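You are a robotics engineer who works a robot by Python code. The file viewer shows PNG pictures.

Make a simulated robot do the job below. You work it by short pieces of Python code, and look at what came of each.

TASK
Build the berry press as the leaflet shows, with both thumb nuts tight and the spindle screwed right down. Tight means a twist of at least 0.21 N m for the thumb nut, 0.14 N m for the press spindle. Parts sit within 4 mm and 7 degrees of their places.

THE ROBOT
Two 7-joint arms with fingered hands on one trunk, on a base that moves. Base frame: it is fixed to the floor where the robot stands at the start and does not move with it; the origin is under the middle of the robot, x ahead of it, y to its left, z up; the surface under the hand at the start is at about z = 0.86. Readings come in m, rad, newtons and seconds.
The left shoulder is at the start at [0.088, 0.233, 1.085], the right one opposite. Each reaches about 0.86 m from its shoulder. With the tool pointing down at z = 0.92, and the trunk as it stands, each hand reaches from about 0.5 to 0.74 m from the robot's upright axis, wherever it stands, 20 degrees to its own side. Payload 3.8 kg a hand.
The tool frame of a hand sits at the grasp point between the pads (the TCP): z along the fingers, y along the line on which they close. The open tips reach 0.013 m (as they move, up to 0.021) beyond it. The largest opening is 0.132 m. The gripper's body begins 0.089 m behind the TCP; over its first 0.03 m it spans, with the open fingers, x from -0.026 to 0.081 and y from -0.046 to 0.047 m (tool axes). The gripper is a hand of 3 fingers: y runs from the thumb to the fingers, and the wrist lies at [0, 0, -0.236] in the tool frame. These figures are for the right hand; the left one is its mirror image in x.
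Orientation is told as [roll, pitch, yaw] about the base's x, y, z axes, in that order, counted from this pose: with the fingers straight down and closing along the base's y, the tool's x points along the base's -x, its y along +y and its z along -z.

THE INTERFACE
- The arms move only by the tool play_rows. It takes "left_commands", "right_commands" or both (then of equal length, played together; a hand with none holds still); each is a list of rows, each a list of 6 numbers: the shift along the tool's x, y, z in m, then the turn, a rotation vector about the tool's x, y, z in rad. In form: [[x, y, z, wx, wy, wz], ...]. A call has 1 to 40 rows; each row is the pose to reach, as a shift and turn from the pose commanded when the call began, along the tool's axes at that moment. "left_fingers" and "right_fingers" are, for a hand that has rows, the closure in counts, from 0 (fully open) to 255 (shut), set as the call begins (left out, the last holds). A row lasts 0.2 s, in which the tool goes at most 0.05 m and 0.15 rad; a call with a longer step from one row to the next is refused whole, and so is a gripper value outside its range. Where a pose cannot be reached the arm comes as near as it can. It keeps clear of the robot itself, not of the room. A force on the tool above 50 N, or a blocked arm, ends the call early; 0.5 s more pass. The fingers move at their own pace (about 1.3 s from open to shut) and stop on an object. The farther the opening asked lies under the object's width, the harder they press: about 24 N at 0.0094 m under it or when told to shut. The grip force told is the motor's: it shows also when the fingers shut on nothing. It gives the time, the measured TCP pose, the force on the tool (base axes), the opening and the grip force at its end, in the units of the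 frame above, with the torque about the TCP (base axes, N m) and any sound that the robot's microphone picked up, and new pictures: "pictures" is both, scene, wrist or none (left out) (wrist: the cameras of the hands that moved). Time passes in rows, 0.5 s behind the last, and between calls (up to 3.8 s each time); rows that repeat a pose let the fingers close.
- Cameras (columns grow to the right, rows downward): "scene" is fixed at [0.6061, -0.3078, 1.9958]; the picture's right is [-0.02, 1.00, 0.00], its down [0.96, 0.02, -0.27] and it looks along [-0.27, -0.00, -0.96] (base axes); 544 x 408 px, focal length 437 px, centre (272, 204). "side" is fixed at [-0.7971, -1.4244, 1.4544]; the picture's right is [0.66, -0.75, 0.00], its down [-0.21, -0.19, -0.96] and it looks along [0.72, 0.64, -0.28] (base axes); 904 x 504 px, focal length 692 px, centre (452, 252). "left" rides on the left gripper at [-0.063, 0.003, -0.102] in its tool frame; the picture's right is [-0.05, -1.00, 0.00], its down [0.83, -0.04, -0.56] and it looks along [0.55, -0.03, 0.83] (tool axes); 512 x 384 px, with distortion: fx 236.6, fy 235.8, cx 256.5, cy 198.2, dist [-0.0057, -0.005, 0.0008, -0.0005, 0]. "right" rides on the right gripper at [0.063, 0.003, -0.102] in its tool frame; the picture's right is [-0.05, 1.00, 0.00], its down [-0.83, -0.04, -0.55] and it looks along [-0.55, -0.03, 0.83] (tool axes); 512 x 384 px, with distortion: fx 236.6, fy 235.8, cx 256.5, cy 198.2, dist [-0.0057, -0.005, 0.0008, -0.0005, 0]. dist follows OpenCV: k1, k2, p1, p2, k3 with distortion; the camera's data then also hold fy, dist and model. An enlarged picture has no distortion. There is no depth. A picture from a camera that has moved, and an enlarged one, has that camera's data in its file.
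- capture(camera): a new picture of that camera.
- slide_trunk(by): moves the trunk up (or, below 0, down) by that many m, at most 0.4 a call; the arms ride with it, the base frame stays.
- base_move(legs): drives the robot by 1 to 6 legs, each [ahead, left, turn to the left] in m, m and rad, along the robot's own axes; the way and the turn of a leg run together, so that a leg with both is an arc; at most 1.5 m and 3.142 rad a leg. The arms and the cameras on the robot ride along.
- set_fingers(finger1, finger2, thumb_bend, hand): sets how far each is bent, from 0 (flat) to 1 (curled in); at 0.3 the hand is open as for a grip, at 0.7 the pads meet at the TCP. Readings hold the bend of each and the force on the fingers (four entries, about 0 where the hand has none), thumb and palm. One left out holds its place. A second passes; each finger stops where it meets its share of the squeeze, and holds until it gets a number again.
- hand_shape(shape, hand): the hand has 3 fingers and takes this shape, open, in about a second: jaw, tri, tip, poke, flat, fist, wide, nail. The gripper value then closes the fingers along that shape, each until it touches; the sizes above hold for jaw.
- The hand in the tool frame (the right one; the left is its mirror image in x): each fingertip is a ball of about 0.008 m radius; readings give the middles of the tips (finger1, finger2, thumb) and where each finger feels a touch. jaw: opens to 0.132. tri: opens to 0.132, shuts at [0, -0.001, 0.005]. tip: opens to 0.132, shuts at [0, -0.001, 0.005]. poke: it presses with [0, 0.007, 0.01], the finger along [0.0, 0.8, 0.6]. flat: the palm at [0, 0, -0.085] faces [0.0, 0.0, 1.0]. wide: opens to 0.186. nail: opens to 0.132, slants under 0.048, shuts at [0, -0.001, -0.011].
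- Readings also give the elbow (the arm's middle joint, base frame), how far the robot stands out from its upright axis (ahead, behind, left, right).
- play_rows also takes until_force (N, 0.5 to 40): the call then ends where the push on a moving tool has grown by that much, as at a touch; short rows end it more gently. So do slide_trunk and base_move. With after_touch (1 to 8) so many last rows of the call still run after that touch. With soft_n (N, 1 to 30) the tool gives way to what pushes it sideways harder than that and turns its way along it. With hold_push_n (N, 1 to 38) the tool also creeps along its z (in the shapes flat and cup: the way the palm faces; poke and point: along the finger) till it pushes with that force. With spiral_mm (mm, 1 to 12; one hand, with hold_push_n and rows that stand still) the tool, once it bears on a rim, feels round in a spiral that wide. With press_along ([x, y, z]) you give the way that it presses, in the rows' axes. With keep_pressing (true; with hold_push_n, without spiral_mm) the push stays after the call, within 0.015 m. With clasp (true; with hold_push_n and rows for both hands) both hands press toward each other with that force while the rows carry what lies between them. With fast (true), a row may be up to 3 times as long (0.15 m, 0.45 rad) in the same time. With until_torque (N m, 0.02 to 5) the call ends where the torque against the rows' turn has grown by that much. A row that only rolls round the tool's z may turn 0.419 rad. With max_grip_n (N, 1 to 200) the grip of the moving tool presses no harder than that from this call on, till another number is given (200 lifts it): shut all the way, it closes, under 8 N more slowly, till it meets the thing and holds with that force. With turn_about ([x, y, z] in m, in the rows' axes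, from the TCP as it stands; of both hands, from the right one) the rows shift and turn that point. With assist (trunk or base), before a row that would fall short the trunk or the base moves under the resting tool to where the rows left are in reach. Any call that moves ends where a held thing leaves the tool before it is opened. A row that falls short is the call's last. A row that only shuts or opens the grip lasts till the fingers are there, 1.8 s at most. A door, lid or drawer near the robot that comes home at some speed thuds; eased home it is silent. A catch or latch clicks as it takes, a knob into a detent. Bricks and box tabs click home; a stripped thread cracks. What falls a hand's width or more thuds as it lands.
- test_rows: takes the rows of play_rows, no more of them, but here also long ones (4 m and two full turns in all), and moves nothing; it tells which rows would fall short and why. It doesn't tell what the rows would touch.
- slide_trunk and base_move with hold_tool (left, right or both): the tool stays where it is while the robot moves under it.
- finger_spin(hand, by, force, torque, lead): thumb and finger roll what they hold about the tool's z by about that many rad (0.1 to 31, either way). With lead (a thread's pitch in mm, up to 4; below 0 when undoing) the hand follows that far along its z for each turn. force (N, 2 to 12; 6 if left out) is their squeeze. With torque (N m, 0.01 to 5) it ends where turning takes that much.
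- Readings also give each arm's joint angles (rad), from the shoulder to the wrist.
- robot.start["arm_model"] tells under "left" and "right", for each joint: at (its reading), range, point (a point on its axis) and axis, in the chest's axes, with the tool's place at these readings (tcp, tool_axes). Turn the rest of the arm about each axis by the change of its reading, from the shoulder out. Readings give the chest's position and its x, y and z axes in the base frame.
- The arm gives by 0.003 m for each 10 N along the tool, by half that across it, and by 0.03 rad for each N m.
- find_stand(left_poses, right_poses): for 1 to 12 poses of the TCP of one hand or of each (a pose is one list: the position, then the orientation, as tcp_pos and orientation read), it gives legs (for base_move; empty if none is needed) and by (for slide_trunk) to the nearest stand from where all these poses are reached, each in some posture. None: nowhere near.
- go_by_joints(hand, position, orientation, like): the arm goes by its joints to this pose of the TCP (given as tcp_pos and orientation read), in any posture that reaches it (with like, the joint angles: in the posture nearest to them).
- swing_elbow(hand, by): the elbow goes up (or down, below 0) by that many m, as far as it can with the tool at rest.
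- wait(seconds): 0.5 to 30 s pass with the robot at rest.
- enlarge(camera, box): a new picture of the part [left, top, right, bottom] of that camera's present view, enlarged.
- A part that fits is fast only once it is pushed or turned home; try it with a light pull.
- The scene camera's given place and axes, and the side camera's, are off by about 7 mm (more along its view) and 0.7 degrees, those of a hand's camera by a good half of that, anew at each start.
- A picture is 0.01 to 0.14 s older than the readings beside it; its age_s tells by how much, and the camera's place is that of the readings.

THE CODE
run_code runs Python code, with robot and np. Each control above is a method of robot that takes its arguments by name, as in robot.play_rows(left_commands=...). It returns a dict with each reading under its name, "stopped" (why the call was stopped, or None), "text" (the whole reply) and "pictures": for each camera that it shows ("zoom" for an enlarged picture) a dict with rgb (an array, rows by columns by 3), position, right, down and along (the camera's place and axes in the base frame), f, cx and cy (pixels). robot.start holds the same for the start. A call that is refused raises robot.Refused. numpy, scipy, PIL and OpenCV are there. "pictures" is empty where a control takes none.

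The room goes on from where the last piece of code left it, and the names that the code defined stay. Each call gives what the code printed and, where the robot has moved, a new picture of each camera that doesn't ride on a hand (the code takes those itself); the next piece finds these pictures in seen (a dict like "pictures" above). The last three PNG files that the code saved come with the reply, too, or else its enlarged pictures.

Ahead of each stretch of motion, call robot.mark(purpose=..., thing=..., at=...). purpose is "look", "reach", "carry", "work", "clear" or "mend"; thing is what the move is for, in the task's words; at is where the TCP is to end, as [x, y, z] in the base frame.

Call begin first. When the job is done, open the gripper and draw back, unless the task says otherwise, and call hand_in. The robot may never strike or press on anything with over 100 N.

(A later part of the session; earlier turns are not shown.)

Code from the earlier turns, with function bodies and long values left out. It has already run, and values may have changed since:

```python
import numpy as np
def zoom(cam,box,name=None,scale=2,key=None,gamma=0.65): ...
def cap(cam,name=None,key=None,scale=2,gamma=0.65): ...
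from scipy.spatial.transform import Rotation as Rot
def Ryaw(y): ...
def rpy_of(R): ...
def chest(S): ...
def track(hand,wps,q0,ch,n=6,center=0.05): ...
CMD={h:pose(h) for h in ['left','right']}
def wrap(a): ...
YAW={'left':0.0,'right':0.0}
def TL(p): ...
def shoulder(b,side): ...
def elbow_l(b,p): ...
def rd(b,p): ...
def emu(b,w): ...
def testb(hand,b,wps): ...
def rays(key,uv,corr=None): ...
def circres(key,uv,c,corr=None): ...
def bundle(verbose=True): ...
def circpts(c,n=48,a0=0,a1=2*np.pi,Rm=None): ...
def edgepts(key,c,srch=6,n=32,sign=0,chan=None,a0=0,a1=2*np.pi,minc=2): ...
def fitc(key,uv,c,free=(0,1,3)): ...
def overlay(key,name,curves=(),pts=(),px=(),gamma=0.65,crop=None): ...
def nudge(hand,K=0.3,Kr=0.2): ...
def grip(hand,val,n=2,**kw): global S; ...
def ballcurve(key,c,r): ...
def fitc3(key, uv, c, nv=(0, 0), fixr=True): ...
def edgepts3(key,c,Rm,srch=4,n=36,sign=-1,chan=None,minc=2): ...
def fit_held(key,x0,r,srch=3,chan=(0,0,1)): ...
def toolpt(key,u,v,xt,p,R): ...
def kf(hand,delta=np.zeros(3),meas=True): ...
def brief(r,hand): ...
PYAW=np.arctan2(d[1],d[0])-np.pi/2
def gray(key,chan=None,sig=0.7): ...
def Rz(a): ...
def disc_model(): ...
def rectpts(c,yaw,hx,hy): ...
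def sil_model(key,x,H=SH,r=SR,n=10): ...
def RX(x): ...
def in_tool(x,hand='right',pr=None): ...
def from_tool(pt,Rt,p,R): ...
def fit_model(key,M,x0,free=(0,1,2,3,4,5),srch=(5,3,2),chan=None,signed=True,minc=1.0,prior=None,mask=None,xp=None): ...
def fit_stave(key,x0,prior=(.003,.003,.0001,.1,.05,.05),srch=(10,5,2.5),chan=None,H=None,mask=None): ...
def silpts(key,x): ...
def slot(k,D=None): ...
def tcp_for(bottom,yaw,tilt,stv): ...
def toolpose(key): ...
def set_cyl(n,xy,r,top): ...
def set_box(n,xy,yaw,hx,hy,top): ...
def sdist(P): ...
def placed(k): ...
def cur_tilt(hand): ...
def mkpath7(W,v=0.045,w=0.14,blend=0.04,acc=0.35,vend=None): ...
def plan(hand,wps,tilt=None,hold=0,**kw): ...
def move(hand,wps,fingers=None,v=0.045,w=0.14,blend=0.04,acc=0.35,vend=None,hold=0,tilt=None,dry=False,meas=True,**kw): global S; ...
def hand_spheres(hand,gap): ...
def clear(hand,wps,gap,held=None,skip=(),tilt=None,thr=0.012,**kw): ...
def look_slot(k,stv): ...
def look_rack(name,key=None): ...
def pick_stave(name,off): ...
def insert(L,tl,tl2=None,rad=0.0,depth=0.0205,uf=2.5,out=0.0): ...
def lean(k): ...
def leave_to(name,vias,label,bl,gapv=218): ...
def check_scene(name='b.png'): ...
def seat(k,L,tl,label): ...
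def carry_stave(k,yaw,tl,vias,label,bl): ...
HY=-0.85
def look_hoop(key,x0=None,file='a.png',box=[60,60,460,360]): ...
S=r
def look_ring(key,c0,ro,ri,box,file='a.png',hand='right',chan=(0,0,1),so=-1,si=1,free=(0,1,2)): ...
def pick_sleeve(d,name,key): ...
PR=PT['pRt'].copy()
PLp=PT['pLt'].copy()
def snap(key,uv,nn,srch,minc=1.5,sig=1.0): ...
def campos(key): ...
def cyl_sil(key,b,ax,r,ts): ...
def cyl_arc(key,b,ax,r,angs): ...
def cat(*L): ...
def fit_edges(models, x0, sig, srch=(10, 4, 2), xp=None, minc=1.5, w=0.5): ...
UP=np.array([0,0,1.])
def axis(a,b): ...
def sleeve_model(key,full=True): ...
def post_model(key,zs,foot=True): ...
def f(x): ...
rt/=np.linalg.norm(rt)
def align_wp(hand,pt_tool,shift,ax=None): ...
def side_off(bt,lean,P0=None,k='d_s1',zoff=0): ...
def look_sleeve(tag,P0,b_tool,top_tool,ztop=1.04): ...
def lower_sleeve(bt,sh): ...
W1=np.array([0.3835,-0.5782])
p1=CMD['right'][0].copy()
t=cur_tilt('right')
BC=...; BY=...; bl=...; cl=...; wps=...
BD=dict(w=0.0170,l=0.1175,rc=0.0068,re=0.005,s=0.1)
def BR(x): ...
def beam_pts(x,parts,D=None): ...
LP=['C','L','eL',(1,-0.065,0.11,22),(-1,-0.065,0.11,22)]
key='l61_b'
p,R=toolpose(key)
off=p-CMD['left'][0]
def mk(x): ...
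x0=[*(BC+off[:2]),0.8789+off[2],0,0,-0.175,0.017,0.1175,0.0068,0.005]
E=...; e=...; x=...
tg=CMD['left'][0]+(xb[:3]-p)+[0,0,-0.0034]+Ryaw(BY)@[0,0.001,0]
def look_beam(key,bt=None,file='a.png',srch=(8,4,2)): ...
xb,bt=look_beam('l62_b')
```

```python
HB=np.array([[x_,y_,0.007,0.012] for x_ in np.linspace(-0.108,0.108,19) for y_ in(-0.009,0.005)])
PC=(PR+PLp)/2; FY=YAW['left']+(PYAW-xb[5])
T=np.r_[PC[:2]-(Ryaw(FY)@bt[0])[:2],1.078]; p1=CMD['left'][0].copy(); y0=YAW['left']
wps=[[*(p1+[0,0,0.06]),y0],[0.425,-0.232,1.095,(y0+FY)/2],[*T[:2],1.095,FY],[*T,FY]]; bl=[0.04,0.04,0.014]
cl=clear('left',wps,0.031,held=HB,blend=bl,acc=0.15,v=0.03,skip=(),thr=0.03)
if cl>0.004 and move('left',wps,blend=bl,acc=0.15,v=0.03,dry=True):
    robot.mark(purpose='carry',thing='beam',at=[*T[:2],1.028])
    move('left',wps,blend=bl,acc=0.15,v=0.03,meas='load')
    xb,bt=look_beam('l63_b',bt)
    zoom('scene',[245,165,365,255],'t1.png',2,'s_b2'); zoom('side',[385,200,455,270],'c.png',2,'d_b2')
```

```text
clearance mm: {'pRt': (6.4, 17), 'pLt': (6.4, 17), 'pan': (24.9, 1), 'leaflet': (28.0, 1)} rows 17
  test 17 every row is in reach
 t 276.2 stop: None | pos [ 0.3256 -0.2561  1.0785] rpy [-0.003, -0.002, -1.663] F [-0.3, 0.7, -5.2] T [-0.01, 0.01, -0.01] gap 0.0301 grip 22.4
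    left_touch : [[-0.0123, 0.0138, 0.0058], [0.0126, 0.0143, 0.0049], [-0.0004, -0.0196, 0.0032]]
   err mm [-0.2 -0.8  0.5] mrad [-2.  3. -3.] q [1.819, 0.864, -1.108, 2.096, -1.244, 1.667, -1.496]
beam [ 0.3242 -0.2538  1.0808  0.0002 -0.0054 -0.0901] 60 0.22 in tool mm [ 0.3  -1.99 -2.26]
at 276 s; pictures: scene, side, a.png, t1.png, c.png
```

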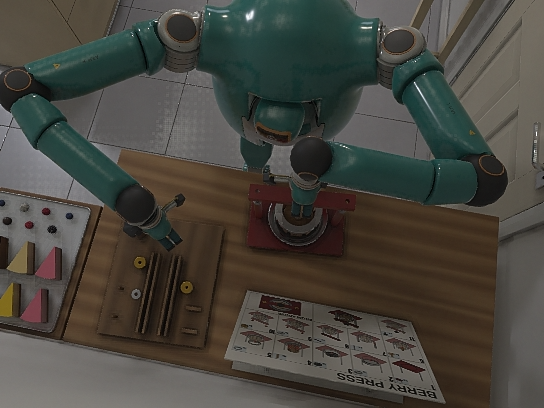

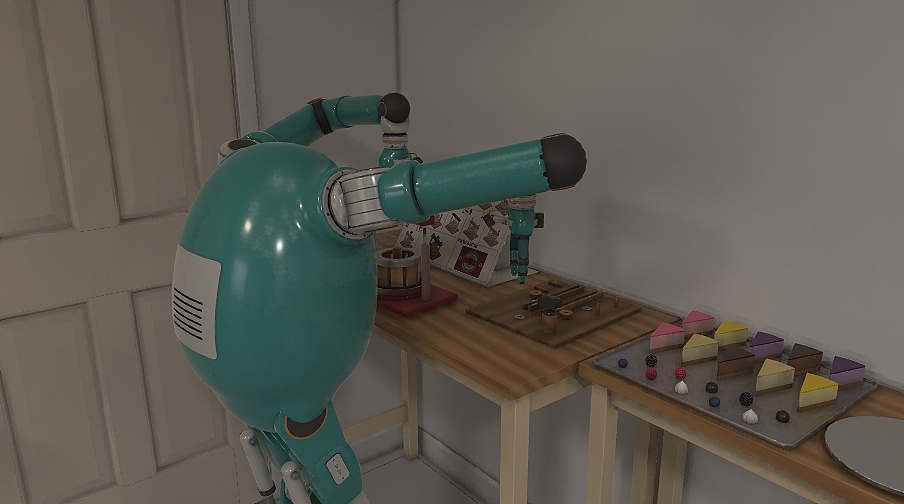

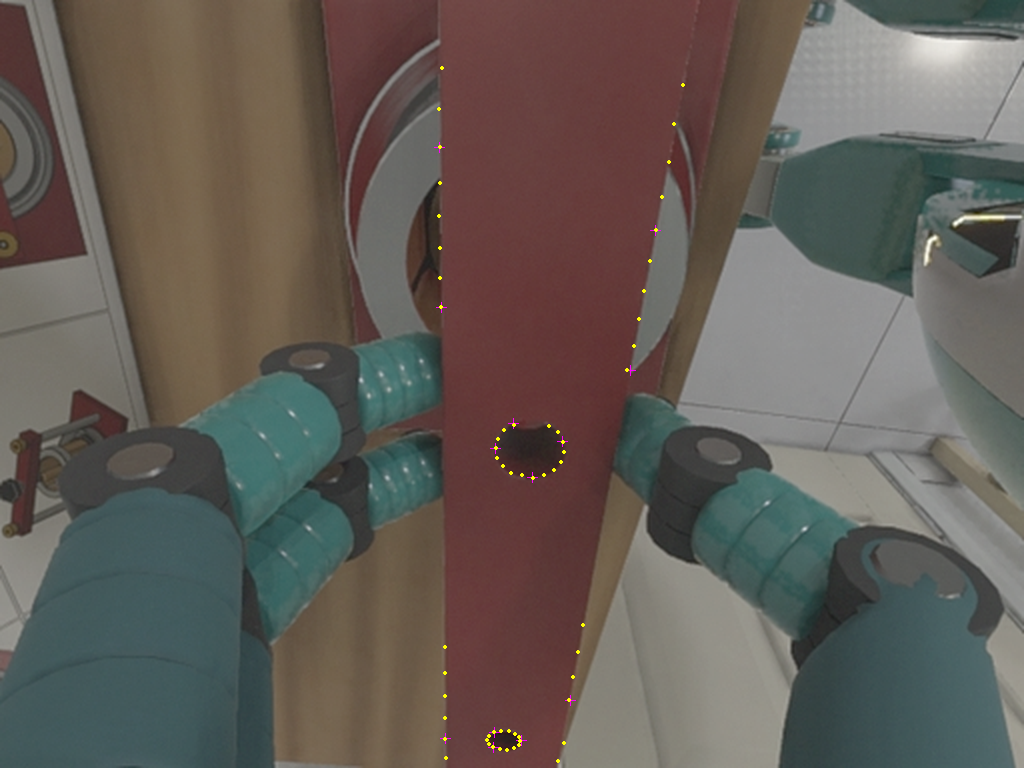

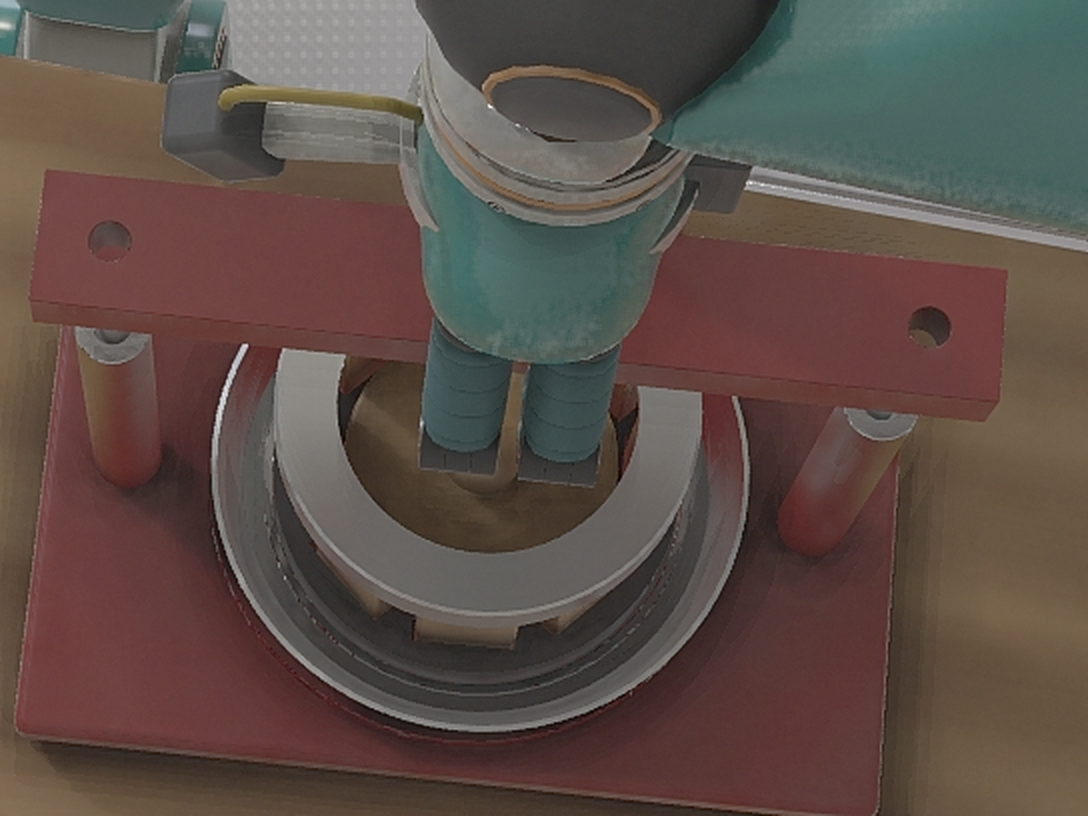

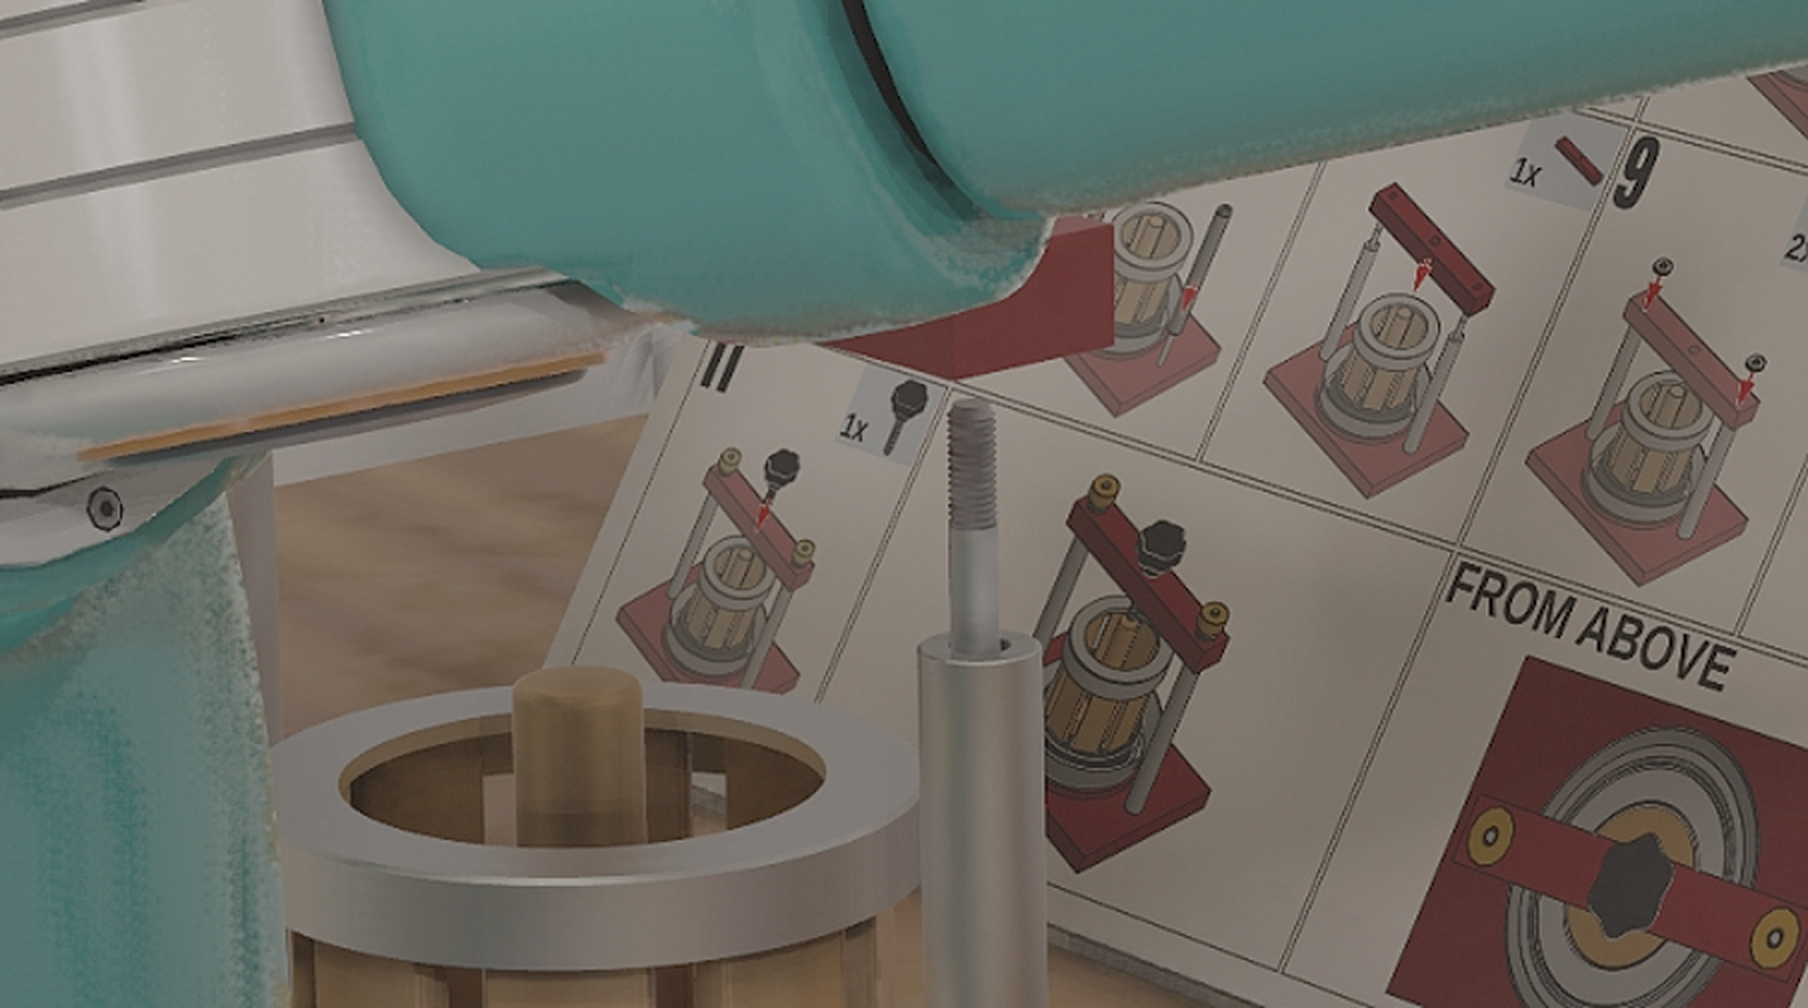

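```python
PS={}
for nm,P0 in(('R',PR),('L',PLp)):
    k='s_p3'
    def f(x): 
        b=np.array([x[0],x[1],0.876]); return cat(cyl_sil(k,b,UP,0.004,np.linspace(0.01,0.15,12)),cyl_arc(k,b,UP,0.004,np.linspace(-1.2,1.2,7)),cyl_arc(k,np.array([x[0],x[1],x[2]]),UP,0.0036,np.linspace(1.8,4.5,9)))
    x,E,e=fit_edges({k:f},[*P0[:2],1.0515],[.002,.002,.001],srch=(3,2,1.5)); print(nm,x,P0,len(e),np.median(np.abs(e))); PS[nm]=x
def beam_scene(key,z,x0):
    zoom('scene',[245,165,365,255],'t1.png',2,key)
    parts=['L','R',(-1,-0.115,-0.085,5),(-1,0.06,0.115,6)]
    x,E,e=fit_edges({key:lambda x:beam_pts(x,parts)},[x0[0],x0[1],z,0,0,x0[5]],[.003,.003,.00001,.00001,.00001,.02],srch=(6,3,1.5))
    hs={n:x[:3]+BR(x)@[0,sg*0.1,0] for n,sg in(('R',-1),('L',1))}
    print('beam',x,len(e),np.median(np.abs(e)).round(2),{n:((PS[n]-hs[n])*1000).round(2) for n in hs})
    overlay(key,'t1.png',[circpts([*PS[n][:2],z,0.004]) for n in 'RL'],px=E[key]); return x,hs
k='d_b2'
def fs(x):
    R=BR([0,0,0,0,0,-0.09]); c=np.array(x[:3]); P=[];T=[]
    for u in np.linspace(0.002,0.025,6): P.append([-0.017,-0.1175+u,-x[3]]); T.append([0,1,0])
    for u in np.linspace(-0.015,0.015,8): P.append([u,-0.1175,-x[3]]); T.append([1,0,0])
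    for u in np.linspace(0.002,0.017,6): P.append([0.017,-0.1175,-u]); T.append([0,0,1])
    for u in np.linspace(0.008,0.015,3): P.append([u,-0.1175,0]); T.append([1,0,0])
    return c+np.array(P)@R.T,np.array(T,float)@R.T
x,E,e=fit_edges({k:fs},[*PC[:2],1.0803,0.02],[.001,.001,.002,.002],srch=(8,4,2)); print('side',x,np.median(np.abs(e))); xs_=x
y,E3,e=fit_edges({k:lambda x:cat(cyl_sil(k,np.array([x[0],x[1],1.016]),UP,0.004,np.linspace(0,0.012,6)),cyl_arc(k,np.array(x[:3]),UP,0.003,np.linspace(2.4,3.9,5)))},[*PR[:2],1.052],[.001,.001,.002],srch=(4,2,2)); print('side post',y,'post-hole along rt',(y-(x[:3]+Rz(-0.09)@[0,-0.1,0]))@rt*1000)
overlay(k,'c.png',px=np.r_[E[k],E3[k]])
xq,hs=beam_scene('s_b2',PS['R'][2]+0.0005+x[2]-y[2],xb)
```

```text
R [ 0.315 -0.355  1.051] [ 0.3152 -0.3548  1.0522] 37 0.29845996031577704
L [ 0.3321 -0.1554  1.052 ] [ 0.3324 -0.1554  1.0522] 40 0.1045324290867155
side [ 0.3237 -0.2548  1.0818  0.0198] 0.21605636603857278
side post [ 0.3156 -0.3551  1.052 ] post-hole along rt 1.1414623864443332
beam [ 0.3229 -0.2538  1.0812 -0.     -0.     -0.0933] 29 0.25 {'R': array([  1.39,  -1.59, -30.27]), 'L': array([ -0.13,  -1.07, -29.22])}
at 276 s; pictures: c.png, t1.png
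```

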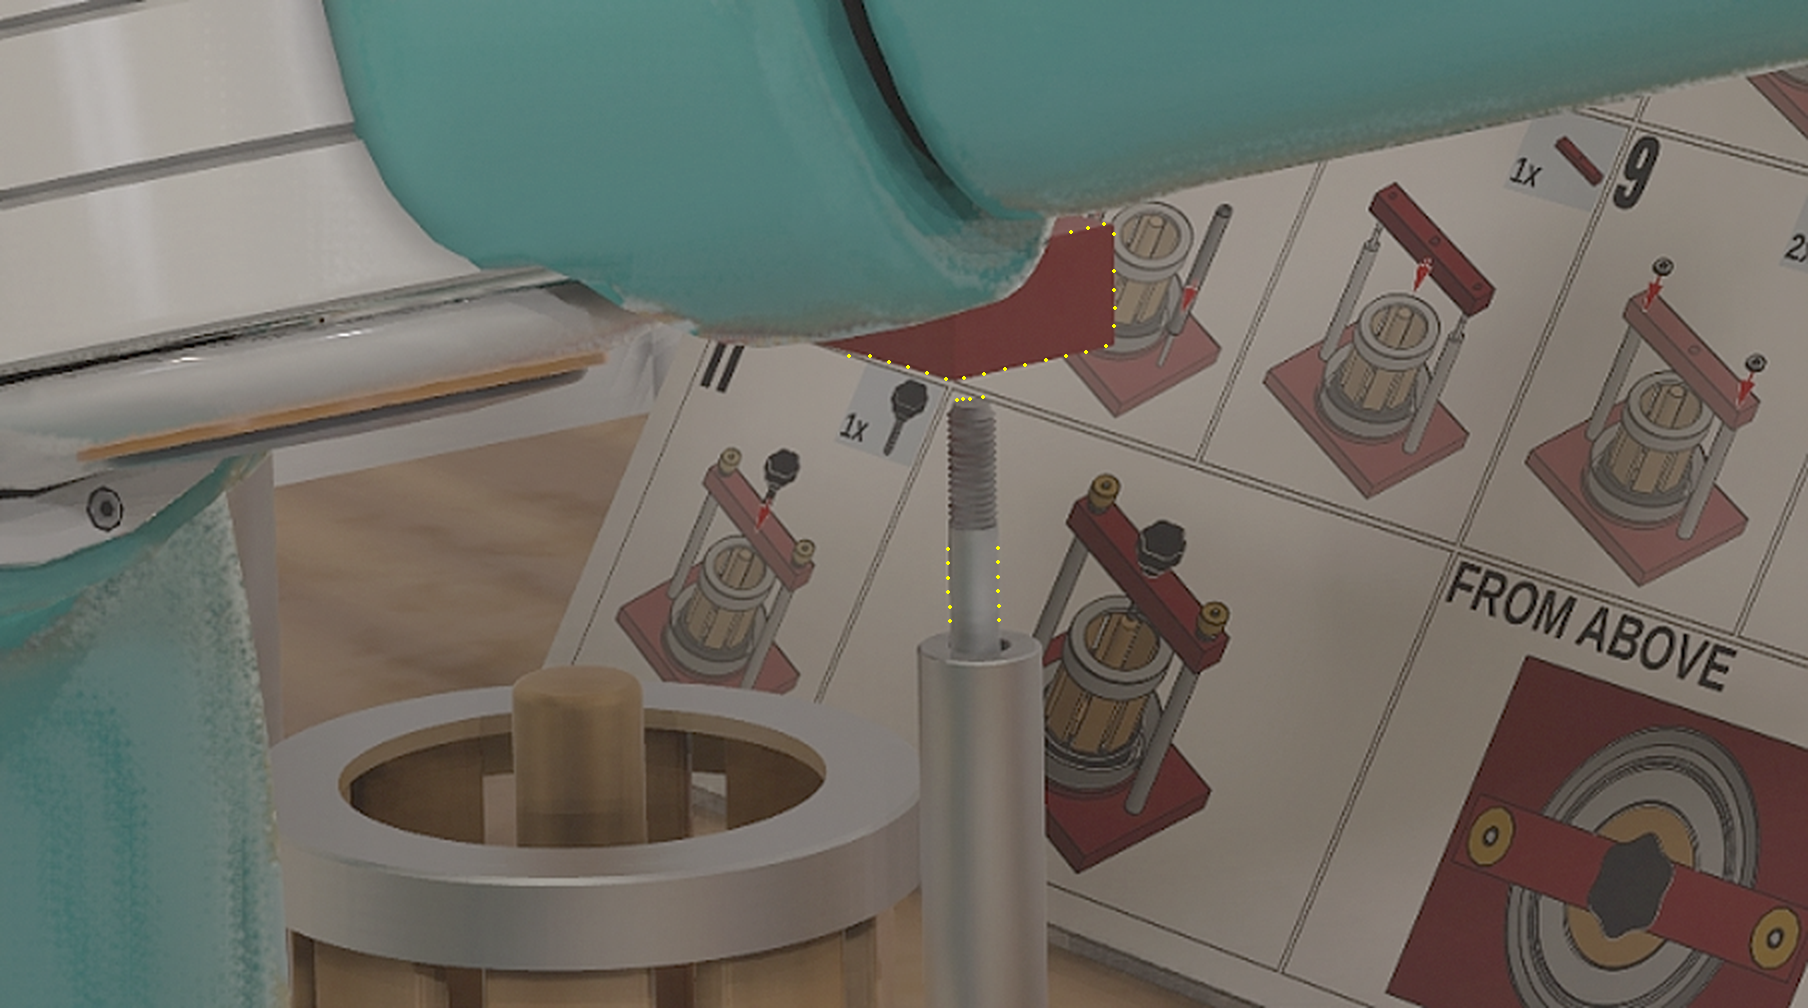

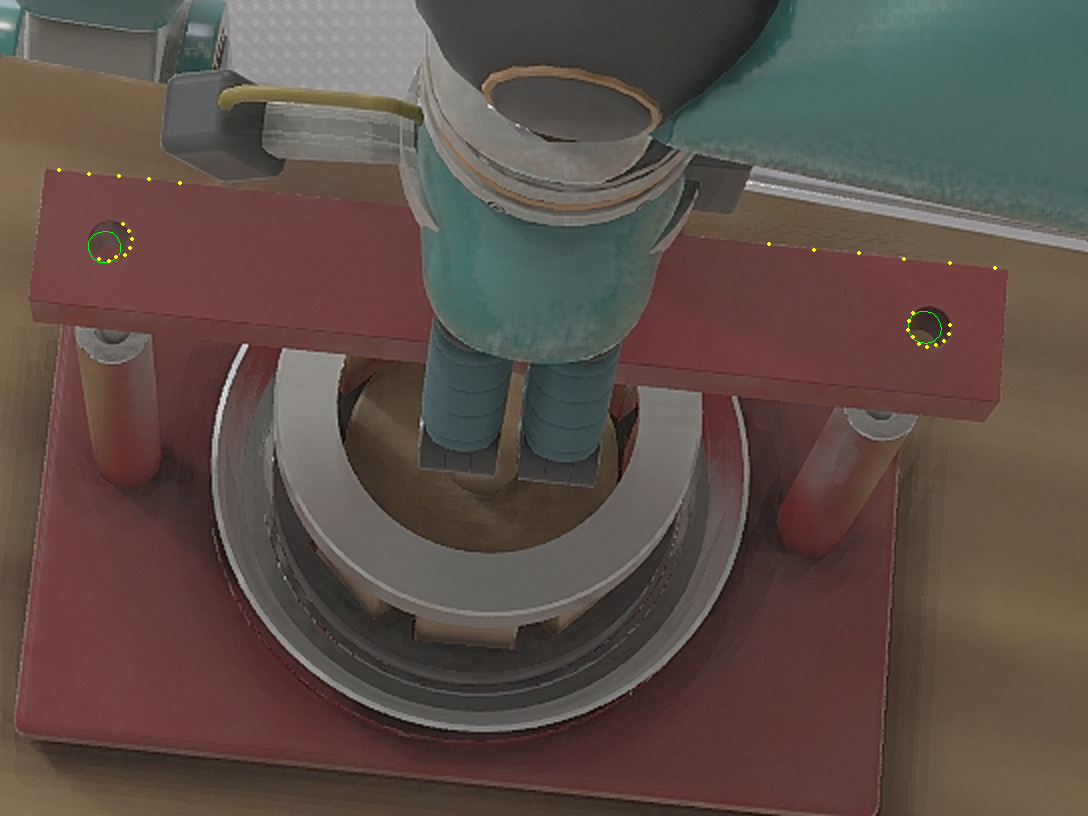

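```python
y0=YAW['left']+0.007
move('left',[[*(CMD['left'][0]+[0.0004,-0.0012,-0.0075]),y0,*cur_tilt('left')]],v=0.005,meas=False)
zoom('side',[385,200,455,270],'c.png',2,k)
x,E,e=fit_edges({k:fs},[*PC[:2],1.0743,0.02],[.001,.001,.002,.0003],srch=(8,4,2)); print('side',x,np.median(np.abs(e)),'post-hole along rt',(y-(x[:3]+Rz(-0.086)@[0,-0.1,0]))@rt*1000)
overlay(k,'c.png',px=E[k])
xq,hs=beam_scene('s_b3',PS['R'][2]+0.0005+x[2]-y[2],np.r_[PC[:2],0,0,0,PYAW])
```

```text
t 277.2 stop: None | pos [ 0.3269 -0.2573  1.0726] rpy [-0.001, 0.0, -1.652] F [0.2, -0.5, -4.1] T [0.02, -0.05, -0.03] gap 0.0301 grip 22.1
    left_touch : [[-0.0116, 0.014, 0.0052], [0.0122, 0.0141, 0.0051], [0.0009, -0.0205, 0.0028]]
   err mm [ 0.7 -0.8  2.1] mrad [0. 1. 1.] q [1.808, 0.859, -1.117, 2.1, -1.262, 1.658, -1.485]
side [ 0.326  -0.2554  1.0744  0.0199] 0.21640902289420863 post-hole along rt -1.205899090751246
beam [ 0.3231 -0.2554  1.0739  0.      0.     -0.0818] 32 0.29 {'R': array([  0.04,   0.09, -22.96]), 'L': array([  0.82,   0.4 , -21.91])}
at 277 s; pictures: scene, side, c.png, t1.png
```

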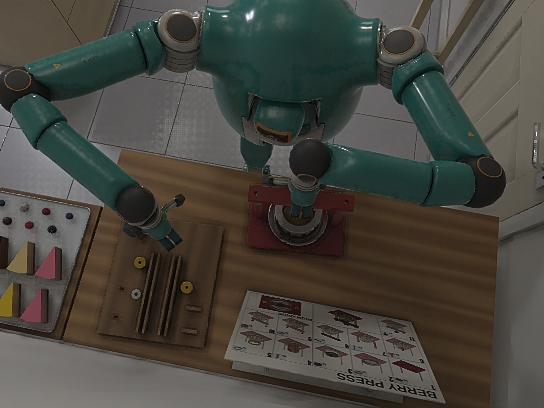

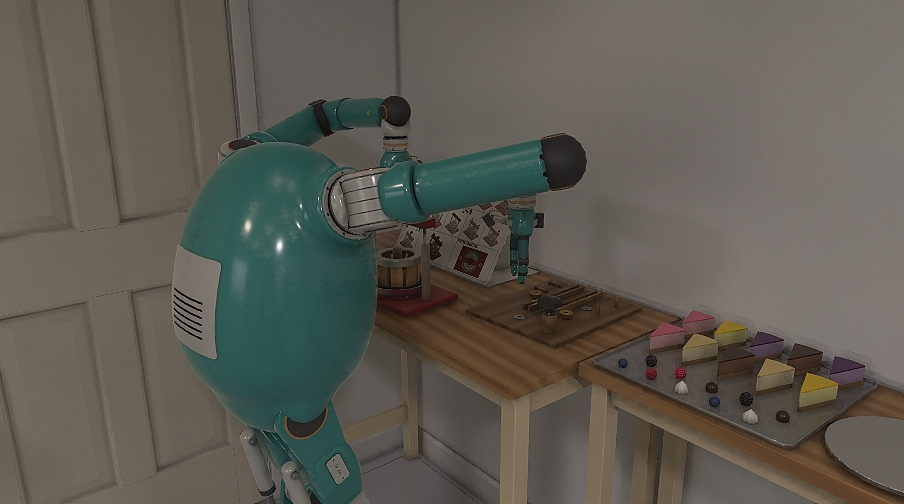

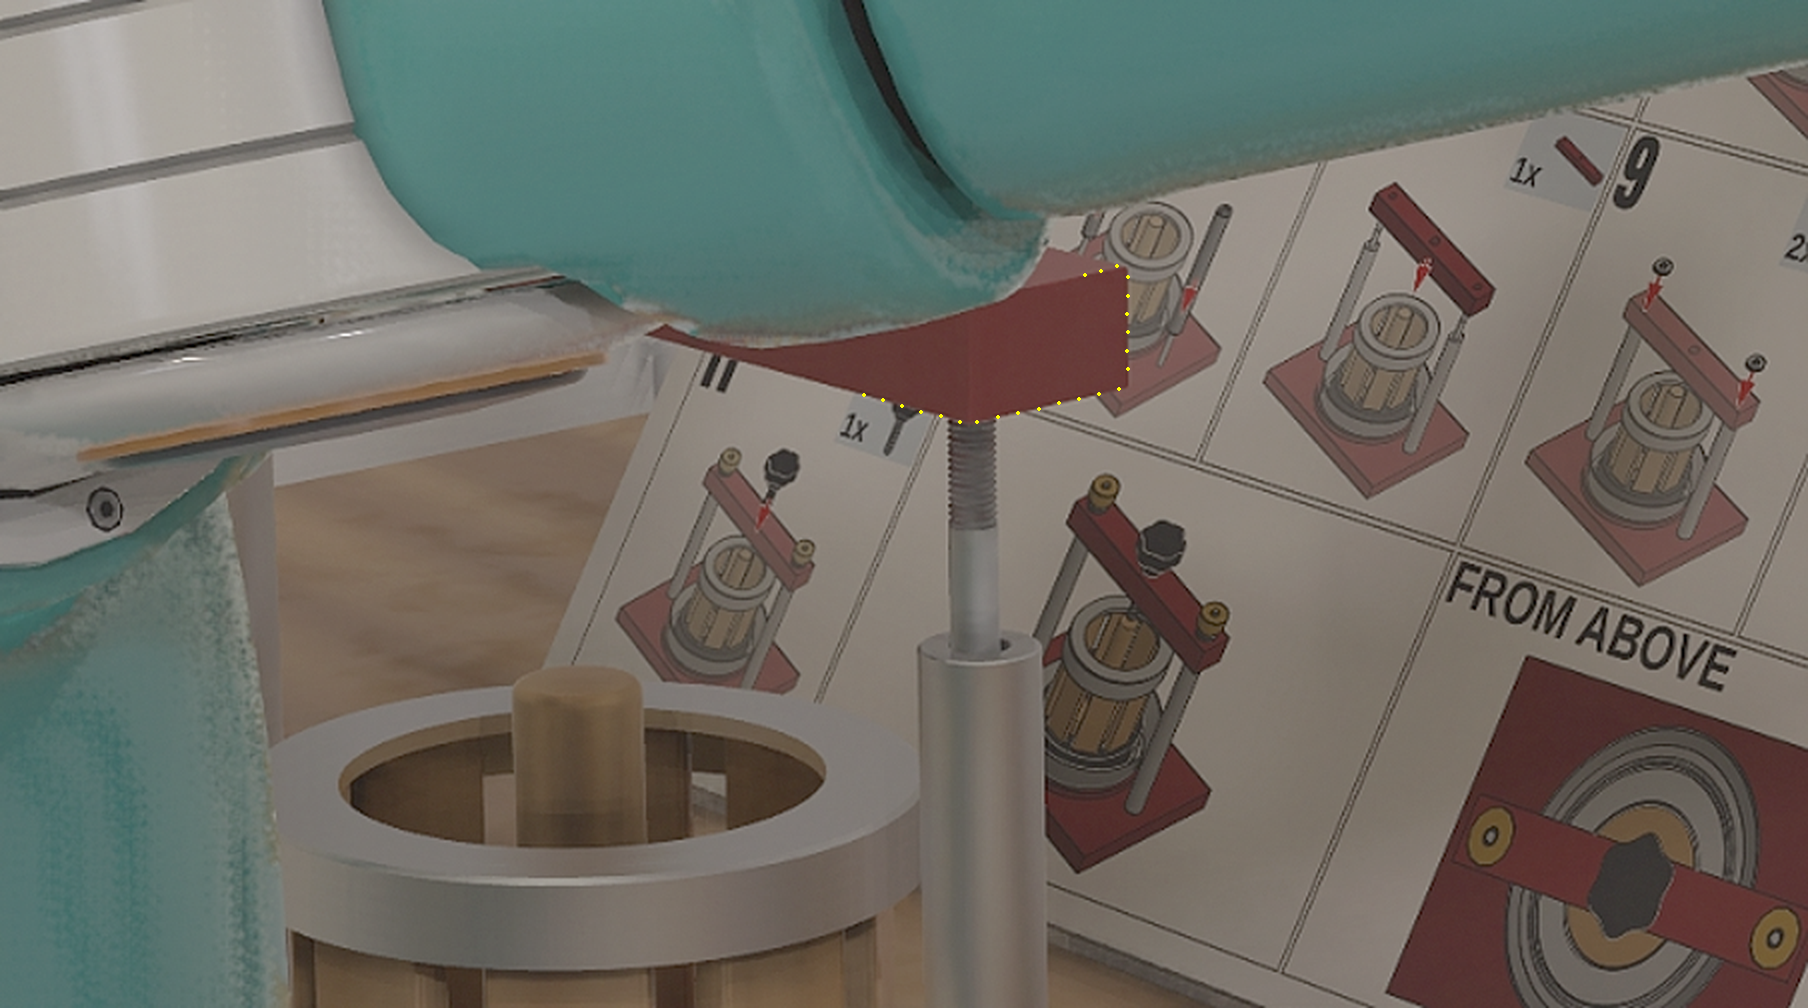

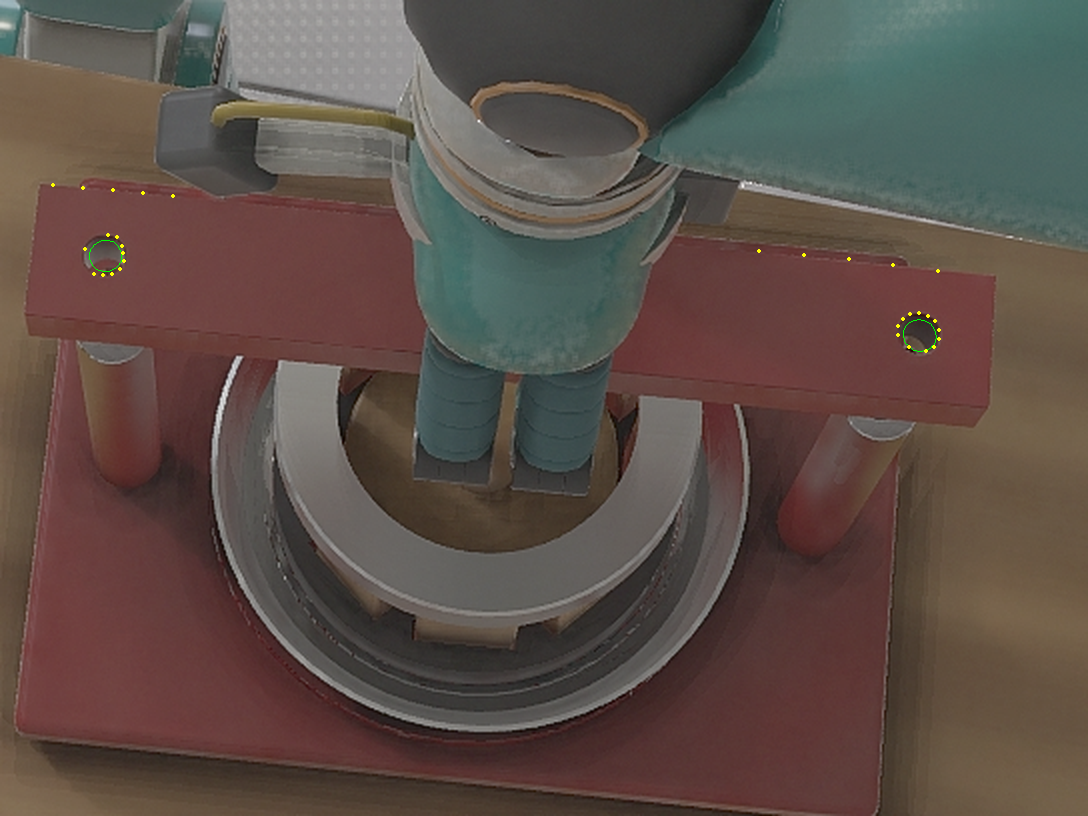

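```python
y0=YAW['left']-0.0035; t=cur_tilt('left'); p1=CMD['left'][0]+[0.0001,0.0004,0]
r=move('left',[[*(p1-[0,0,0.001]),y0,*t],[*(p1-[0,0,0.046]),y0,*t]],v=0.004,acc=0.7,blend=0.0005,until_force=3.0,meas=False)
print('down',(p1[2]-r['left_tcp_pos'][2])*1000)
xb,bt2=look_beam('l64_b',bt)
zoom('scene',[245,165,365,255],'t1.png',2,'s_b4'); zoom('side',[385,200,455,270],'c.png',2,'d_b4')
```

```text
t 280.4 stop: stopped in row 13 (left hand): the force on the tool changed by as much as was asked; the commanded pose now lies on the row's line, as far along as the tool got | pos [ 0.327  -0.2564  1.0291] rpy [-0.001, 0.0, -1.652] F [0.0, -0.3, -2.1] T [-0.04, -0.03, -0.02] gap 0.0299 grip 21.7
    left_touch : [[-0.0119, 0.0143, 0.0055], [0.0121, 0.0144, 0.0055], [-0.0001, -0.0209, 0.0034]]
down 41.400000000000105
beam [ 0.3231 -0.2551  1.0326 -0.0007 -0.0265 -0.0852] 60 0.36 in tool mm [ 0.3  -2.2  -2.55]
at 280 s; pictures: scene, side, a.png, t1.png, c.png
```

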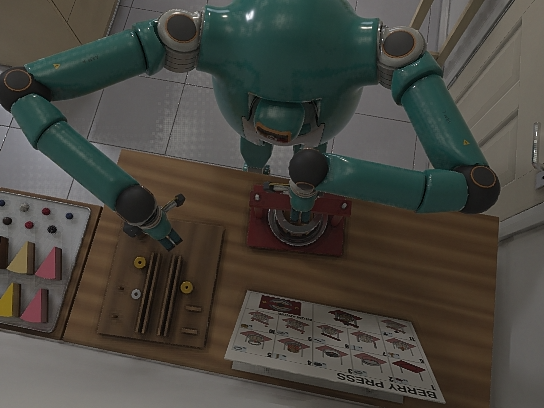

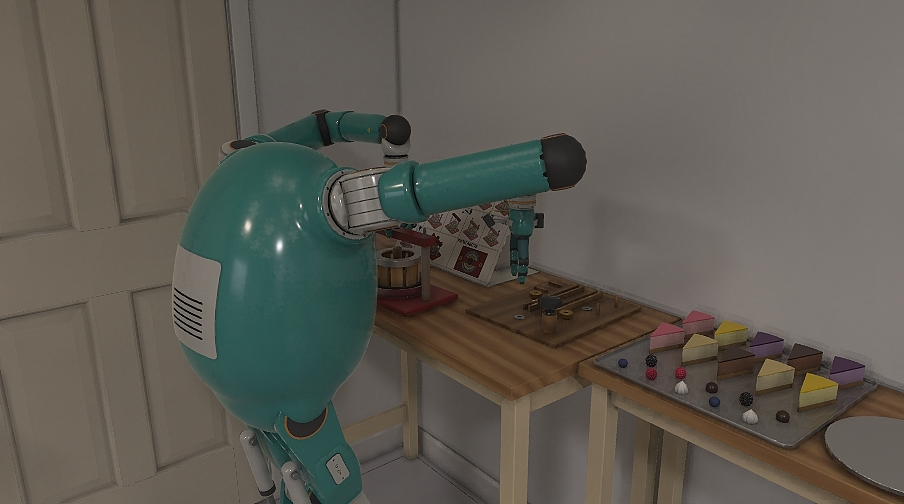

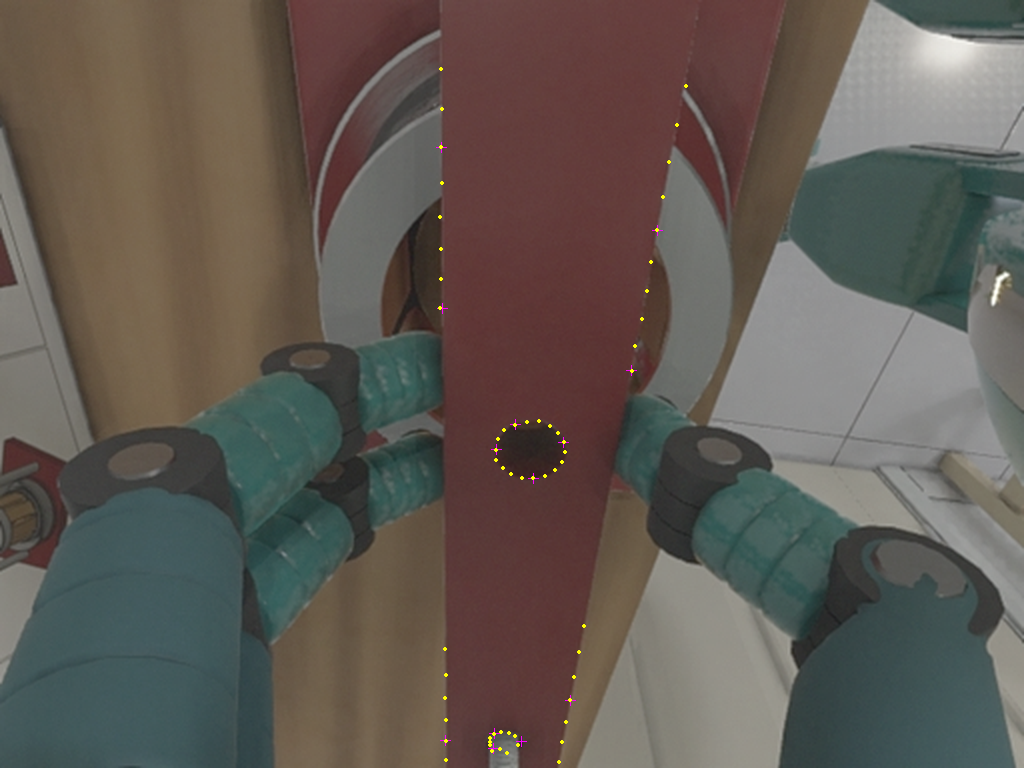

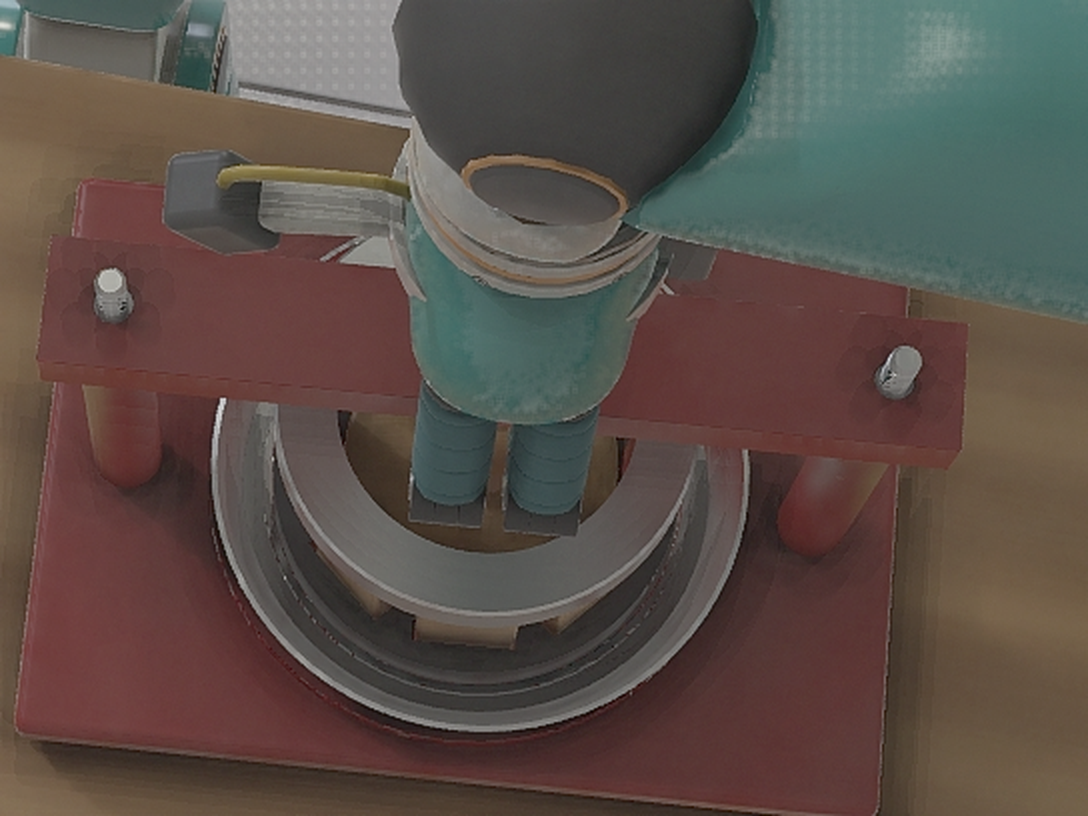

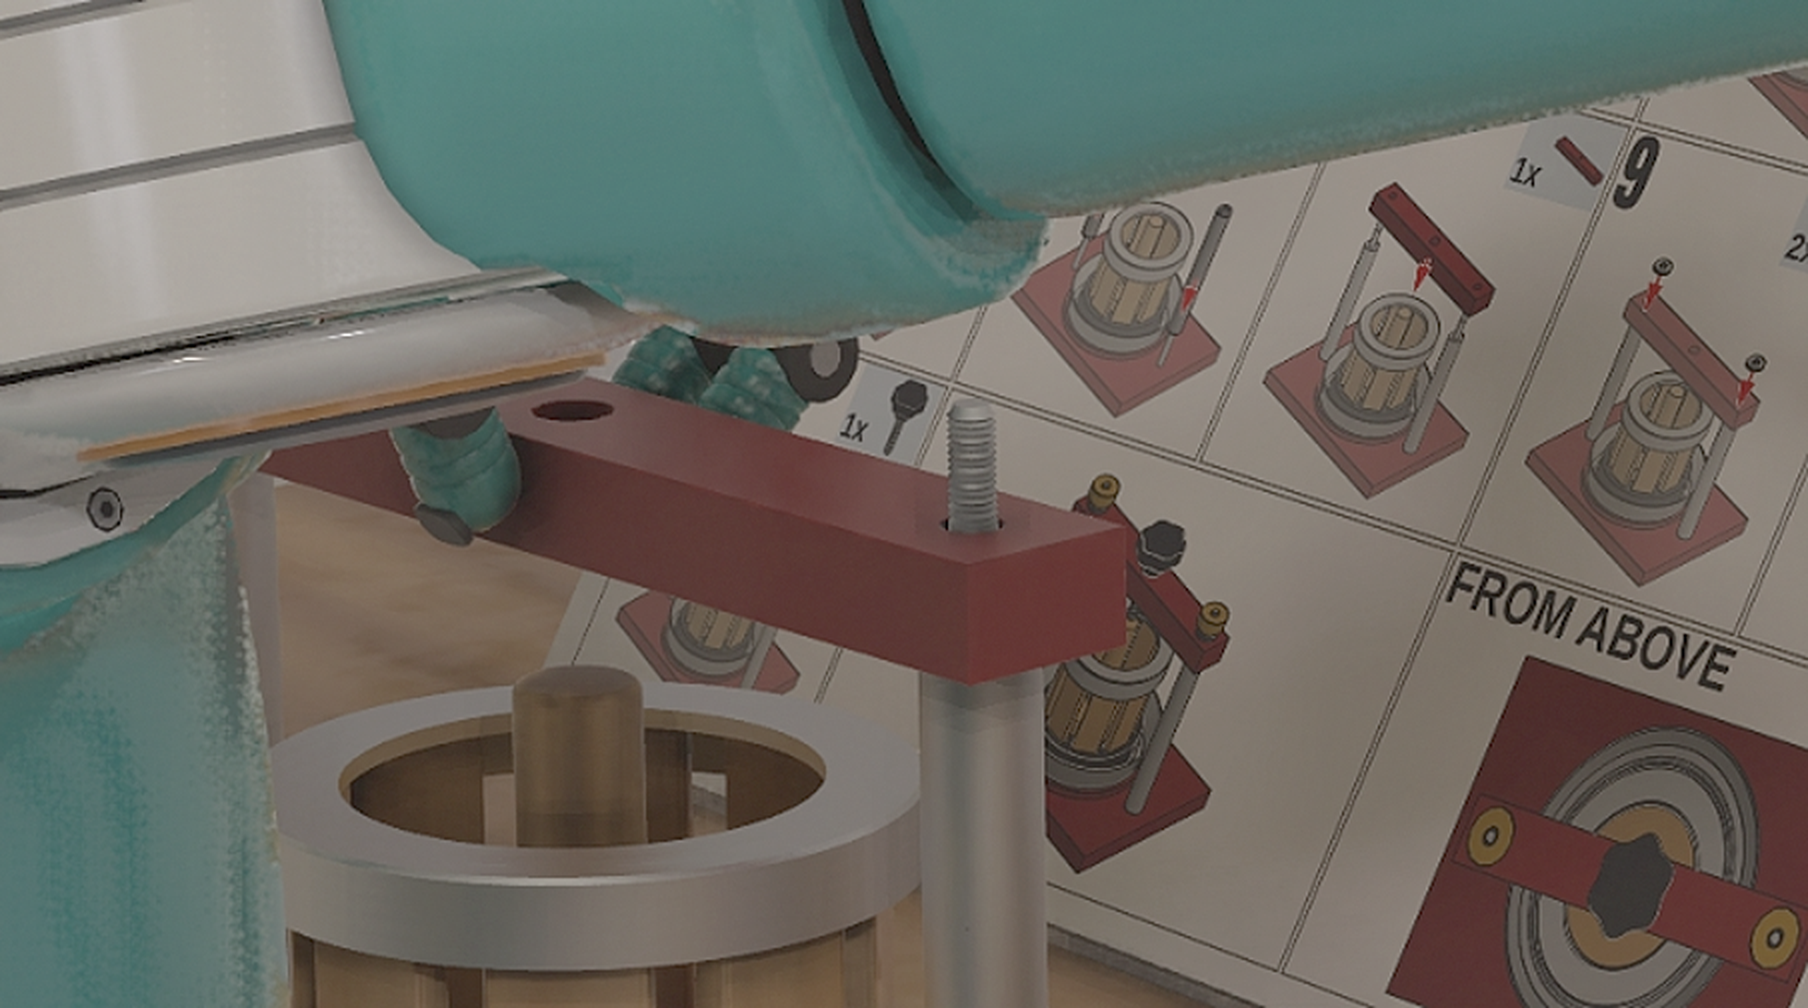

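```python
robot.mark(purpose='clear',thing='beam',at=[0.455,0.0,1.05])
grip('left',160,1)
set_box('beam',PC[:2],PYAW,0.017,0.118,1.032)
p1=CMD['left'][0].copy(); y=YAW['left']
wps=[[*(p1+[0,0,0.03]),y],[0.36,-0.235,1.085,y],[0.44,-0.10,1.085,y],[0.455,0.0,1.05,y+0.1]]; bl=[0.015,0.03,0.05]
cl=clear('left',wps,0.049,blend=bl,acc=0.25,thr=0.03)
track('left',wps,S['left_joint angles'],chest(S))
if cl>0.002 and move('left',wps,blend=bl,acc=0.25,dry=True):
    move('left',wps,blend=bl,acc=0.25)
    robot.mark(purpose='reach',thing='washer',at=[*W1,0.875])
    r=robot.hand_shape(shape='nail',hand='right'); S=r; brief(r,'right'); print(r['text'][:900]); print(r['right_fingertips'],r['right_bend'])
    cap('right','a.png','r65'); zoom('side',[480,215,570,330],'c.png',2,'d_n1')
    zoom('scene',[245,165,365,255],'t1.png',2,'s_b5')
```

```text
t 281.7 stop: None | pos [ 0.3269 -0.2564  1.029 ] rpy [-0.001, 0.0, -1.652] F [-0.01, -0.02, -0.34] T [0.01, 0.02, 0.02] gap 0.0485 grip 0.1
   tips [[-0.0123, 0.0325, 0.0047], [0.0116, 0.0319, 0.0049], [0.0005, -0.0336, 0.0044]] ff [0.0, 0.0, 0.0, 0.0, 0.0, 0.1] bend [0.55, 0.55, 0.55]
  clearance mm: {'beam': (3.9, 1)} rows 11
[ 0.3263 -0.2561  1.0591 -1.6569] [ 1.89  0.89 -1.25  2.12 -1.25  1.54 -1.52] err 0.0 m 0.39 elbow [0.34 0.04 1.29]
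[ 0.36   -0.235   1.085  -1.6569] [ 1.97  0.98 -1.33  2.03 -1.18  1.54 -1.69] err 0.0 m 0.47 elbow [0.32 0.06 1.32]
[ 0.44   -0.1     1.085  -1.6569] [ 1.92  1.29 -1.44  1.88 -1.21  1.57 -2.16] err 0.0 m 0.44 elbow [0.27 0.15 1.31]
[ 0.455   0.      1.05   -1.5569] [ 1.85  1.49 -1.55  1.85 -1.26  1.5  -2.33] err 0.0 m 0.51 elbow [0.23 0.19 1.3 ]
  test 11 every row is in reach
 t 284.4 stop: None | pos [0.455  0.001  1.0511] rpy [-0.004, -0.001, -1.551] F [0.3, -0.5, 0.2] T [-0.01, -0.03, 0.02] gap 0.0496 grip 0.0
   err mm [0.  1.  1.1] mrad [-1.  4.  6.] q [1.477, 1.44, -1.051, 1.845, -1.363, 1.686, -2.276]
 t 285.3 stop: None | pos [ 0.3845 -0.5783  0.9756] rpy [0.003, -0.001, -0.85] F [-1.0, 0.1, 0.1] T [0.04, -0.01, 0.0] gap 0.1306 grip 0.1
time: 285.3
left_tcp_pos: [0.4547, 0.0014, 1.0512]
left_orientation: [-0.002, 0.001, -1.551]
left_force: [0.8, -0.4, -0.8]
left_ft_torque: [0.02, 0.02, 0.01]
left_finger_gap: 0.0496
left_gripper_force: 0.0
left_shape: tip
left_bend: [0.55, 0.55, 0.55]
left_finger forces: [0.0, 0.0, 0.0, 0.1, 0.0, 0.0]
left_fingertips: [[-0.0123, 0.0325, 0.0047], [0.0116, 0.0319, 0.0049], [0.0005, -0.0336, 0.0044]]
left_joint angles: [1.477, 1.44, -1.051, 1.847, -1.363, 1.688, -2.276]
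left_elbow: [0.2381, 0.2029, 1.2466]
right_tcp_pos: [0.3845, -0.5783, 0.9756]
right_orientation: [0.003, -0.001, -0.85]
right_force: [-1.0, 0.1, 0.1]
right_ft_torque: [0.04, -0.01, 0.0]
right_finger_gap: 0.1306
right_gripper_force: 0.1
right_shape: nail
right_bend: [0.31, 0.31, 0.32]
right_finger forces: [0.1, 0.1, 0.0, 0.0, 0.0, 0.0]
right_fingertips: [[0.0124, 0.0718, 0.0056], [-0.012, 0.0716, 0.0056], [-0.0001, -0.0738, 0
[[0.0124, 0.0718, 0.0056], [-0.012, 0.0716, 0.0056], [-0.0001, -0.0738, 0.005]] [0.31, 0.31, 0.32]
at 285 s; pictures: scene, side, a.png, c.png, t1.png
```

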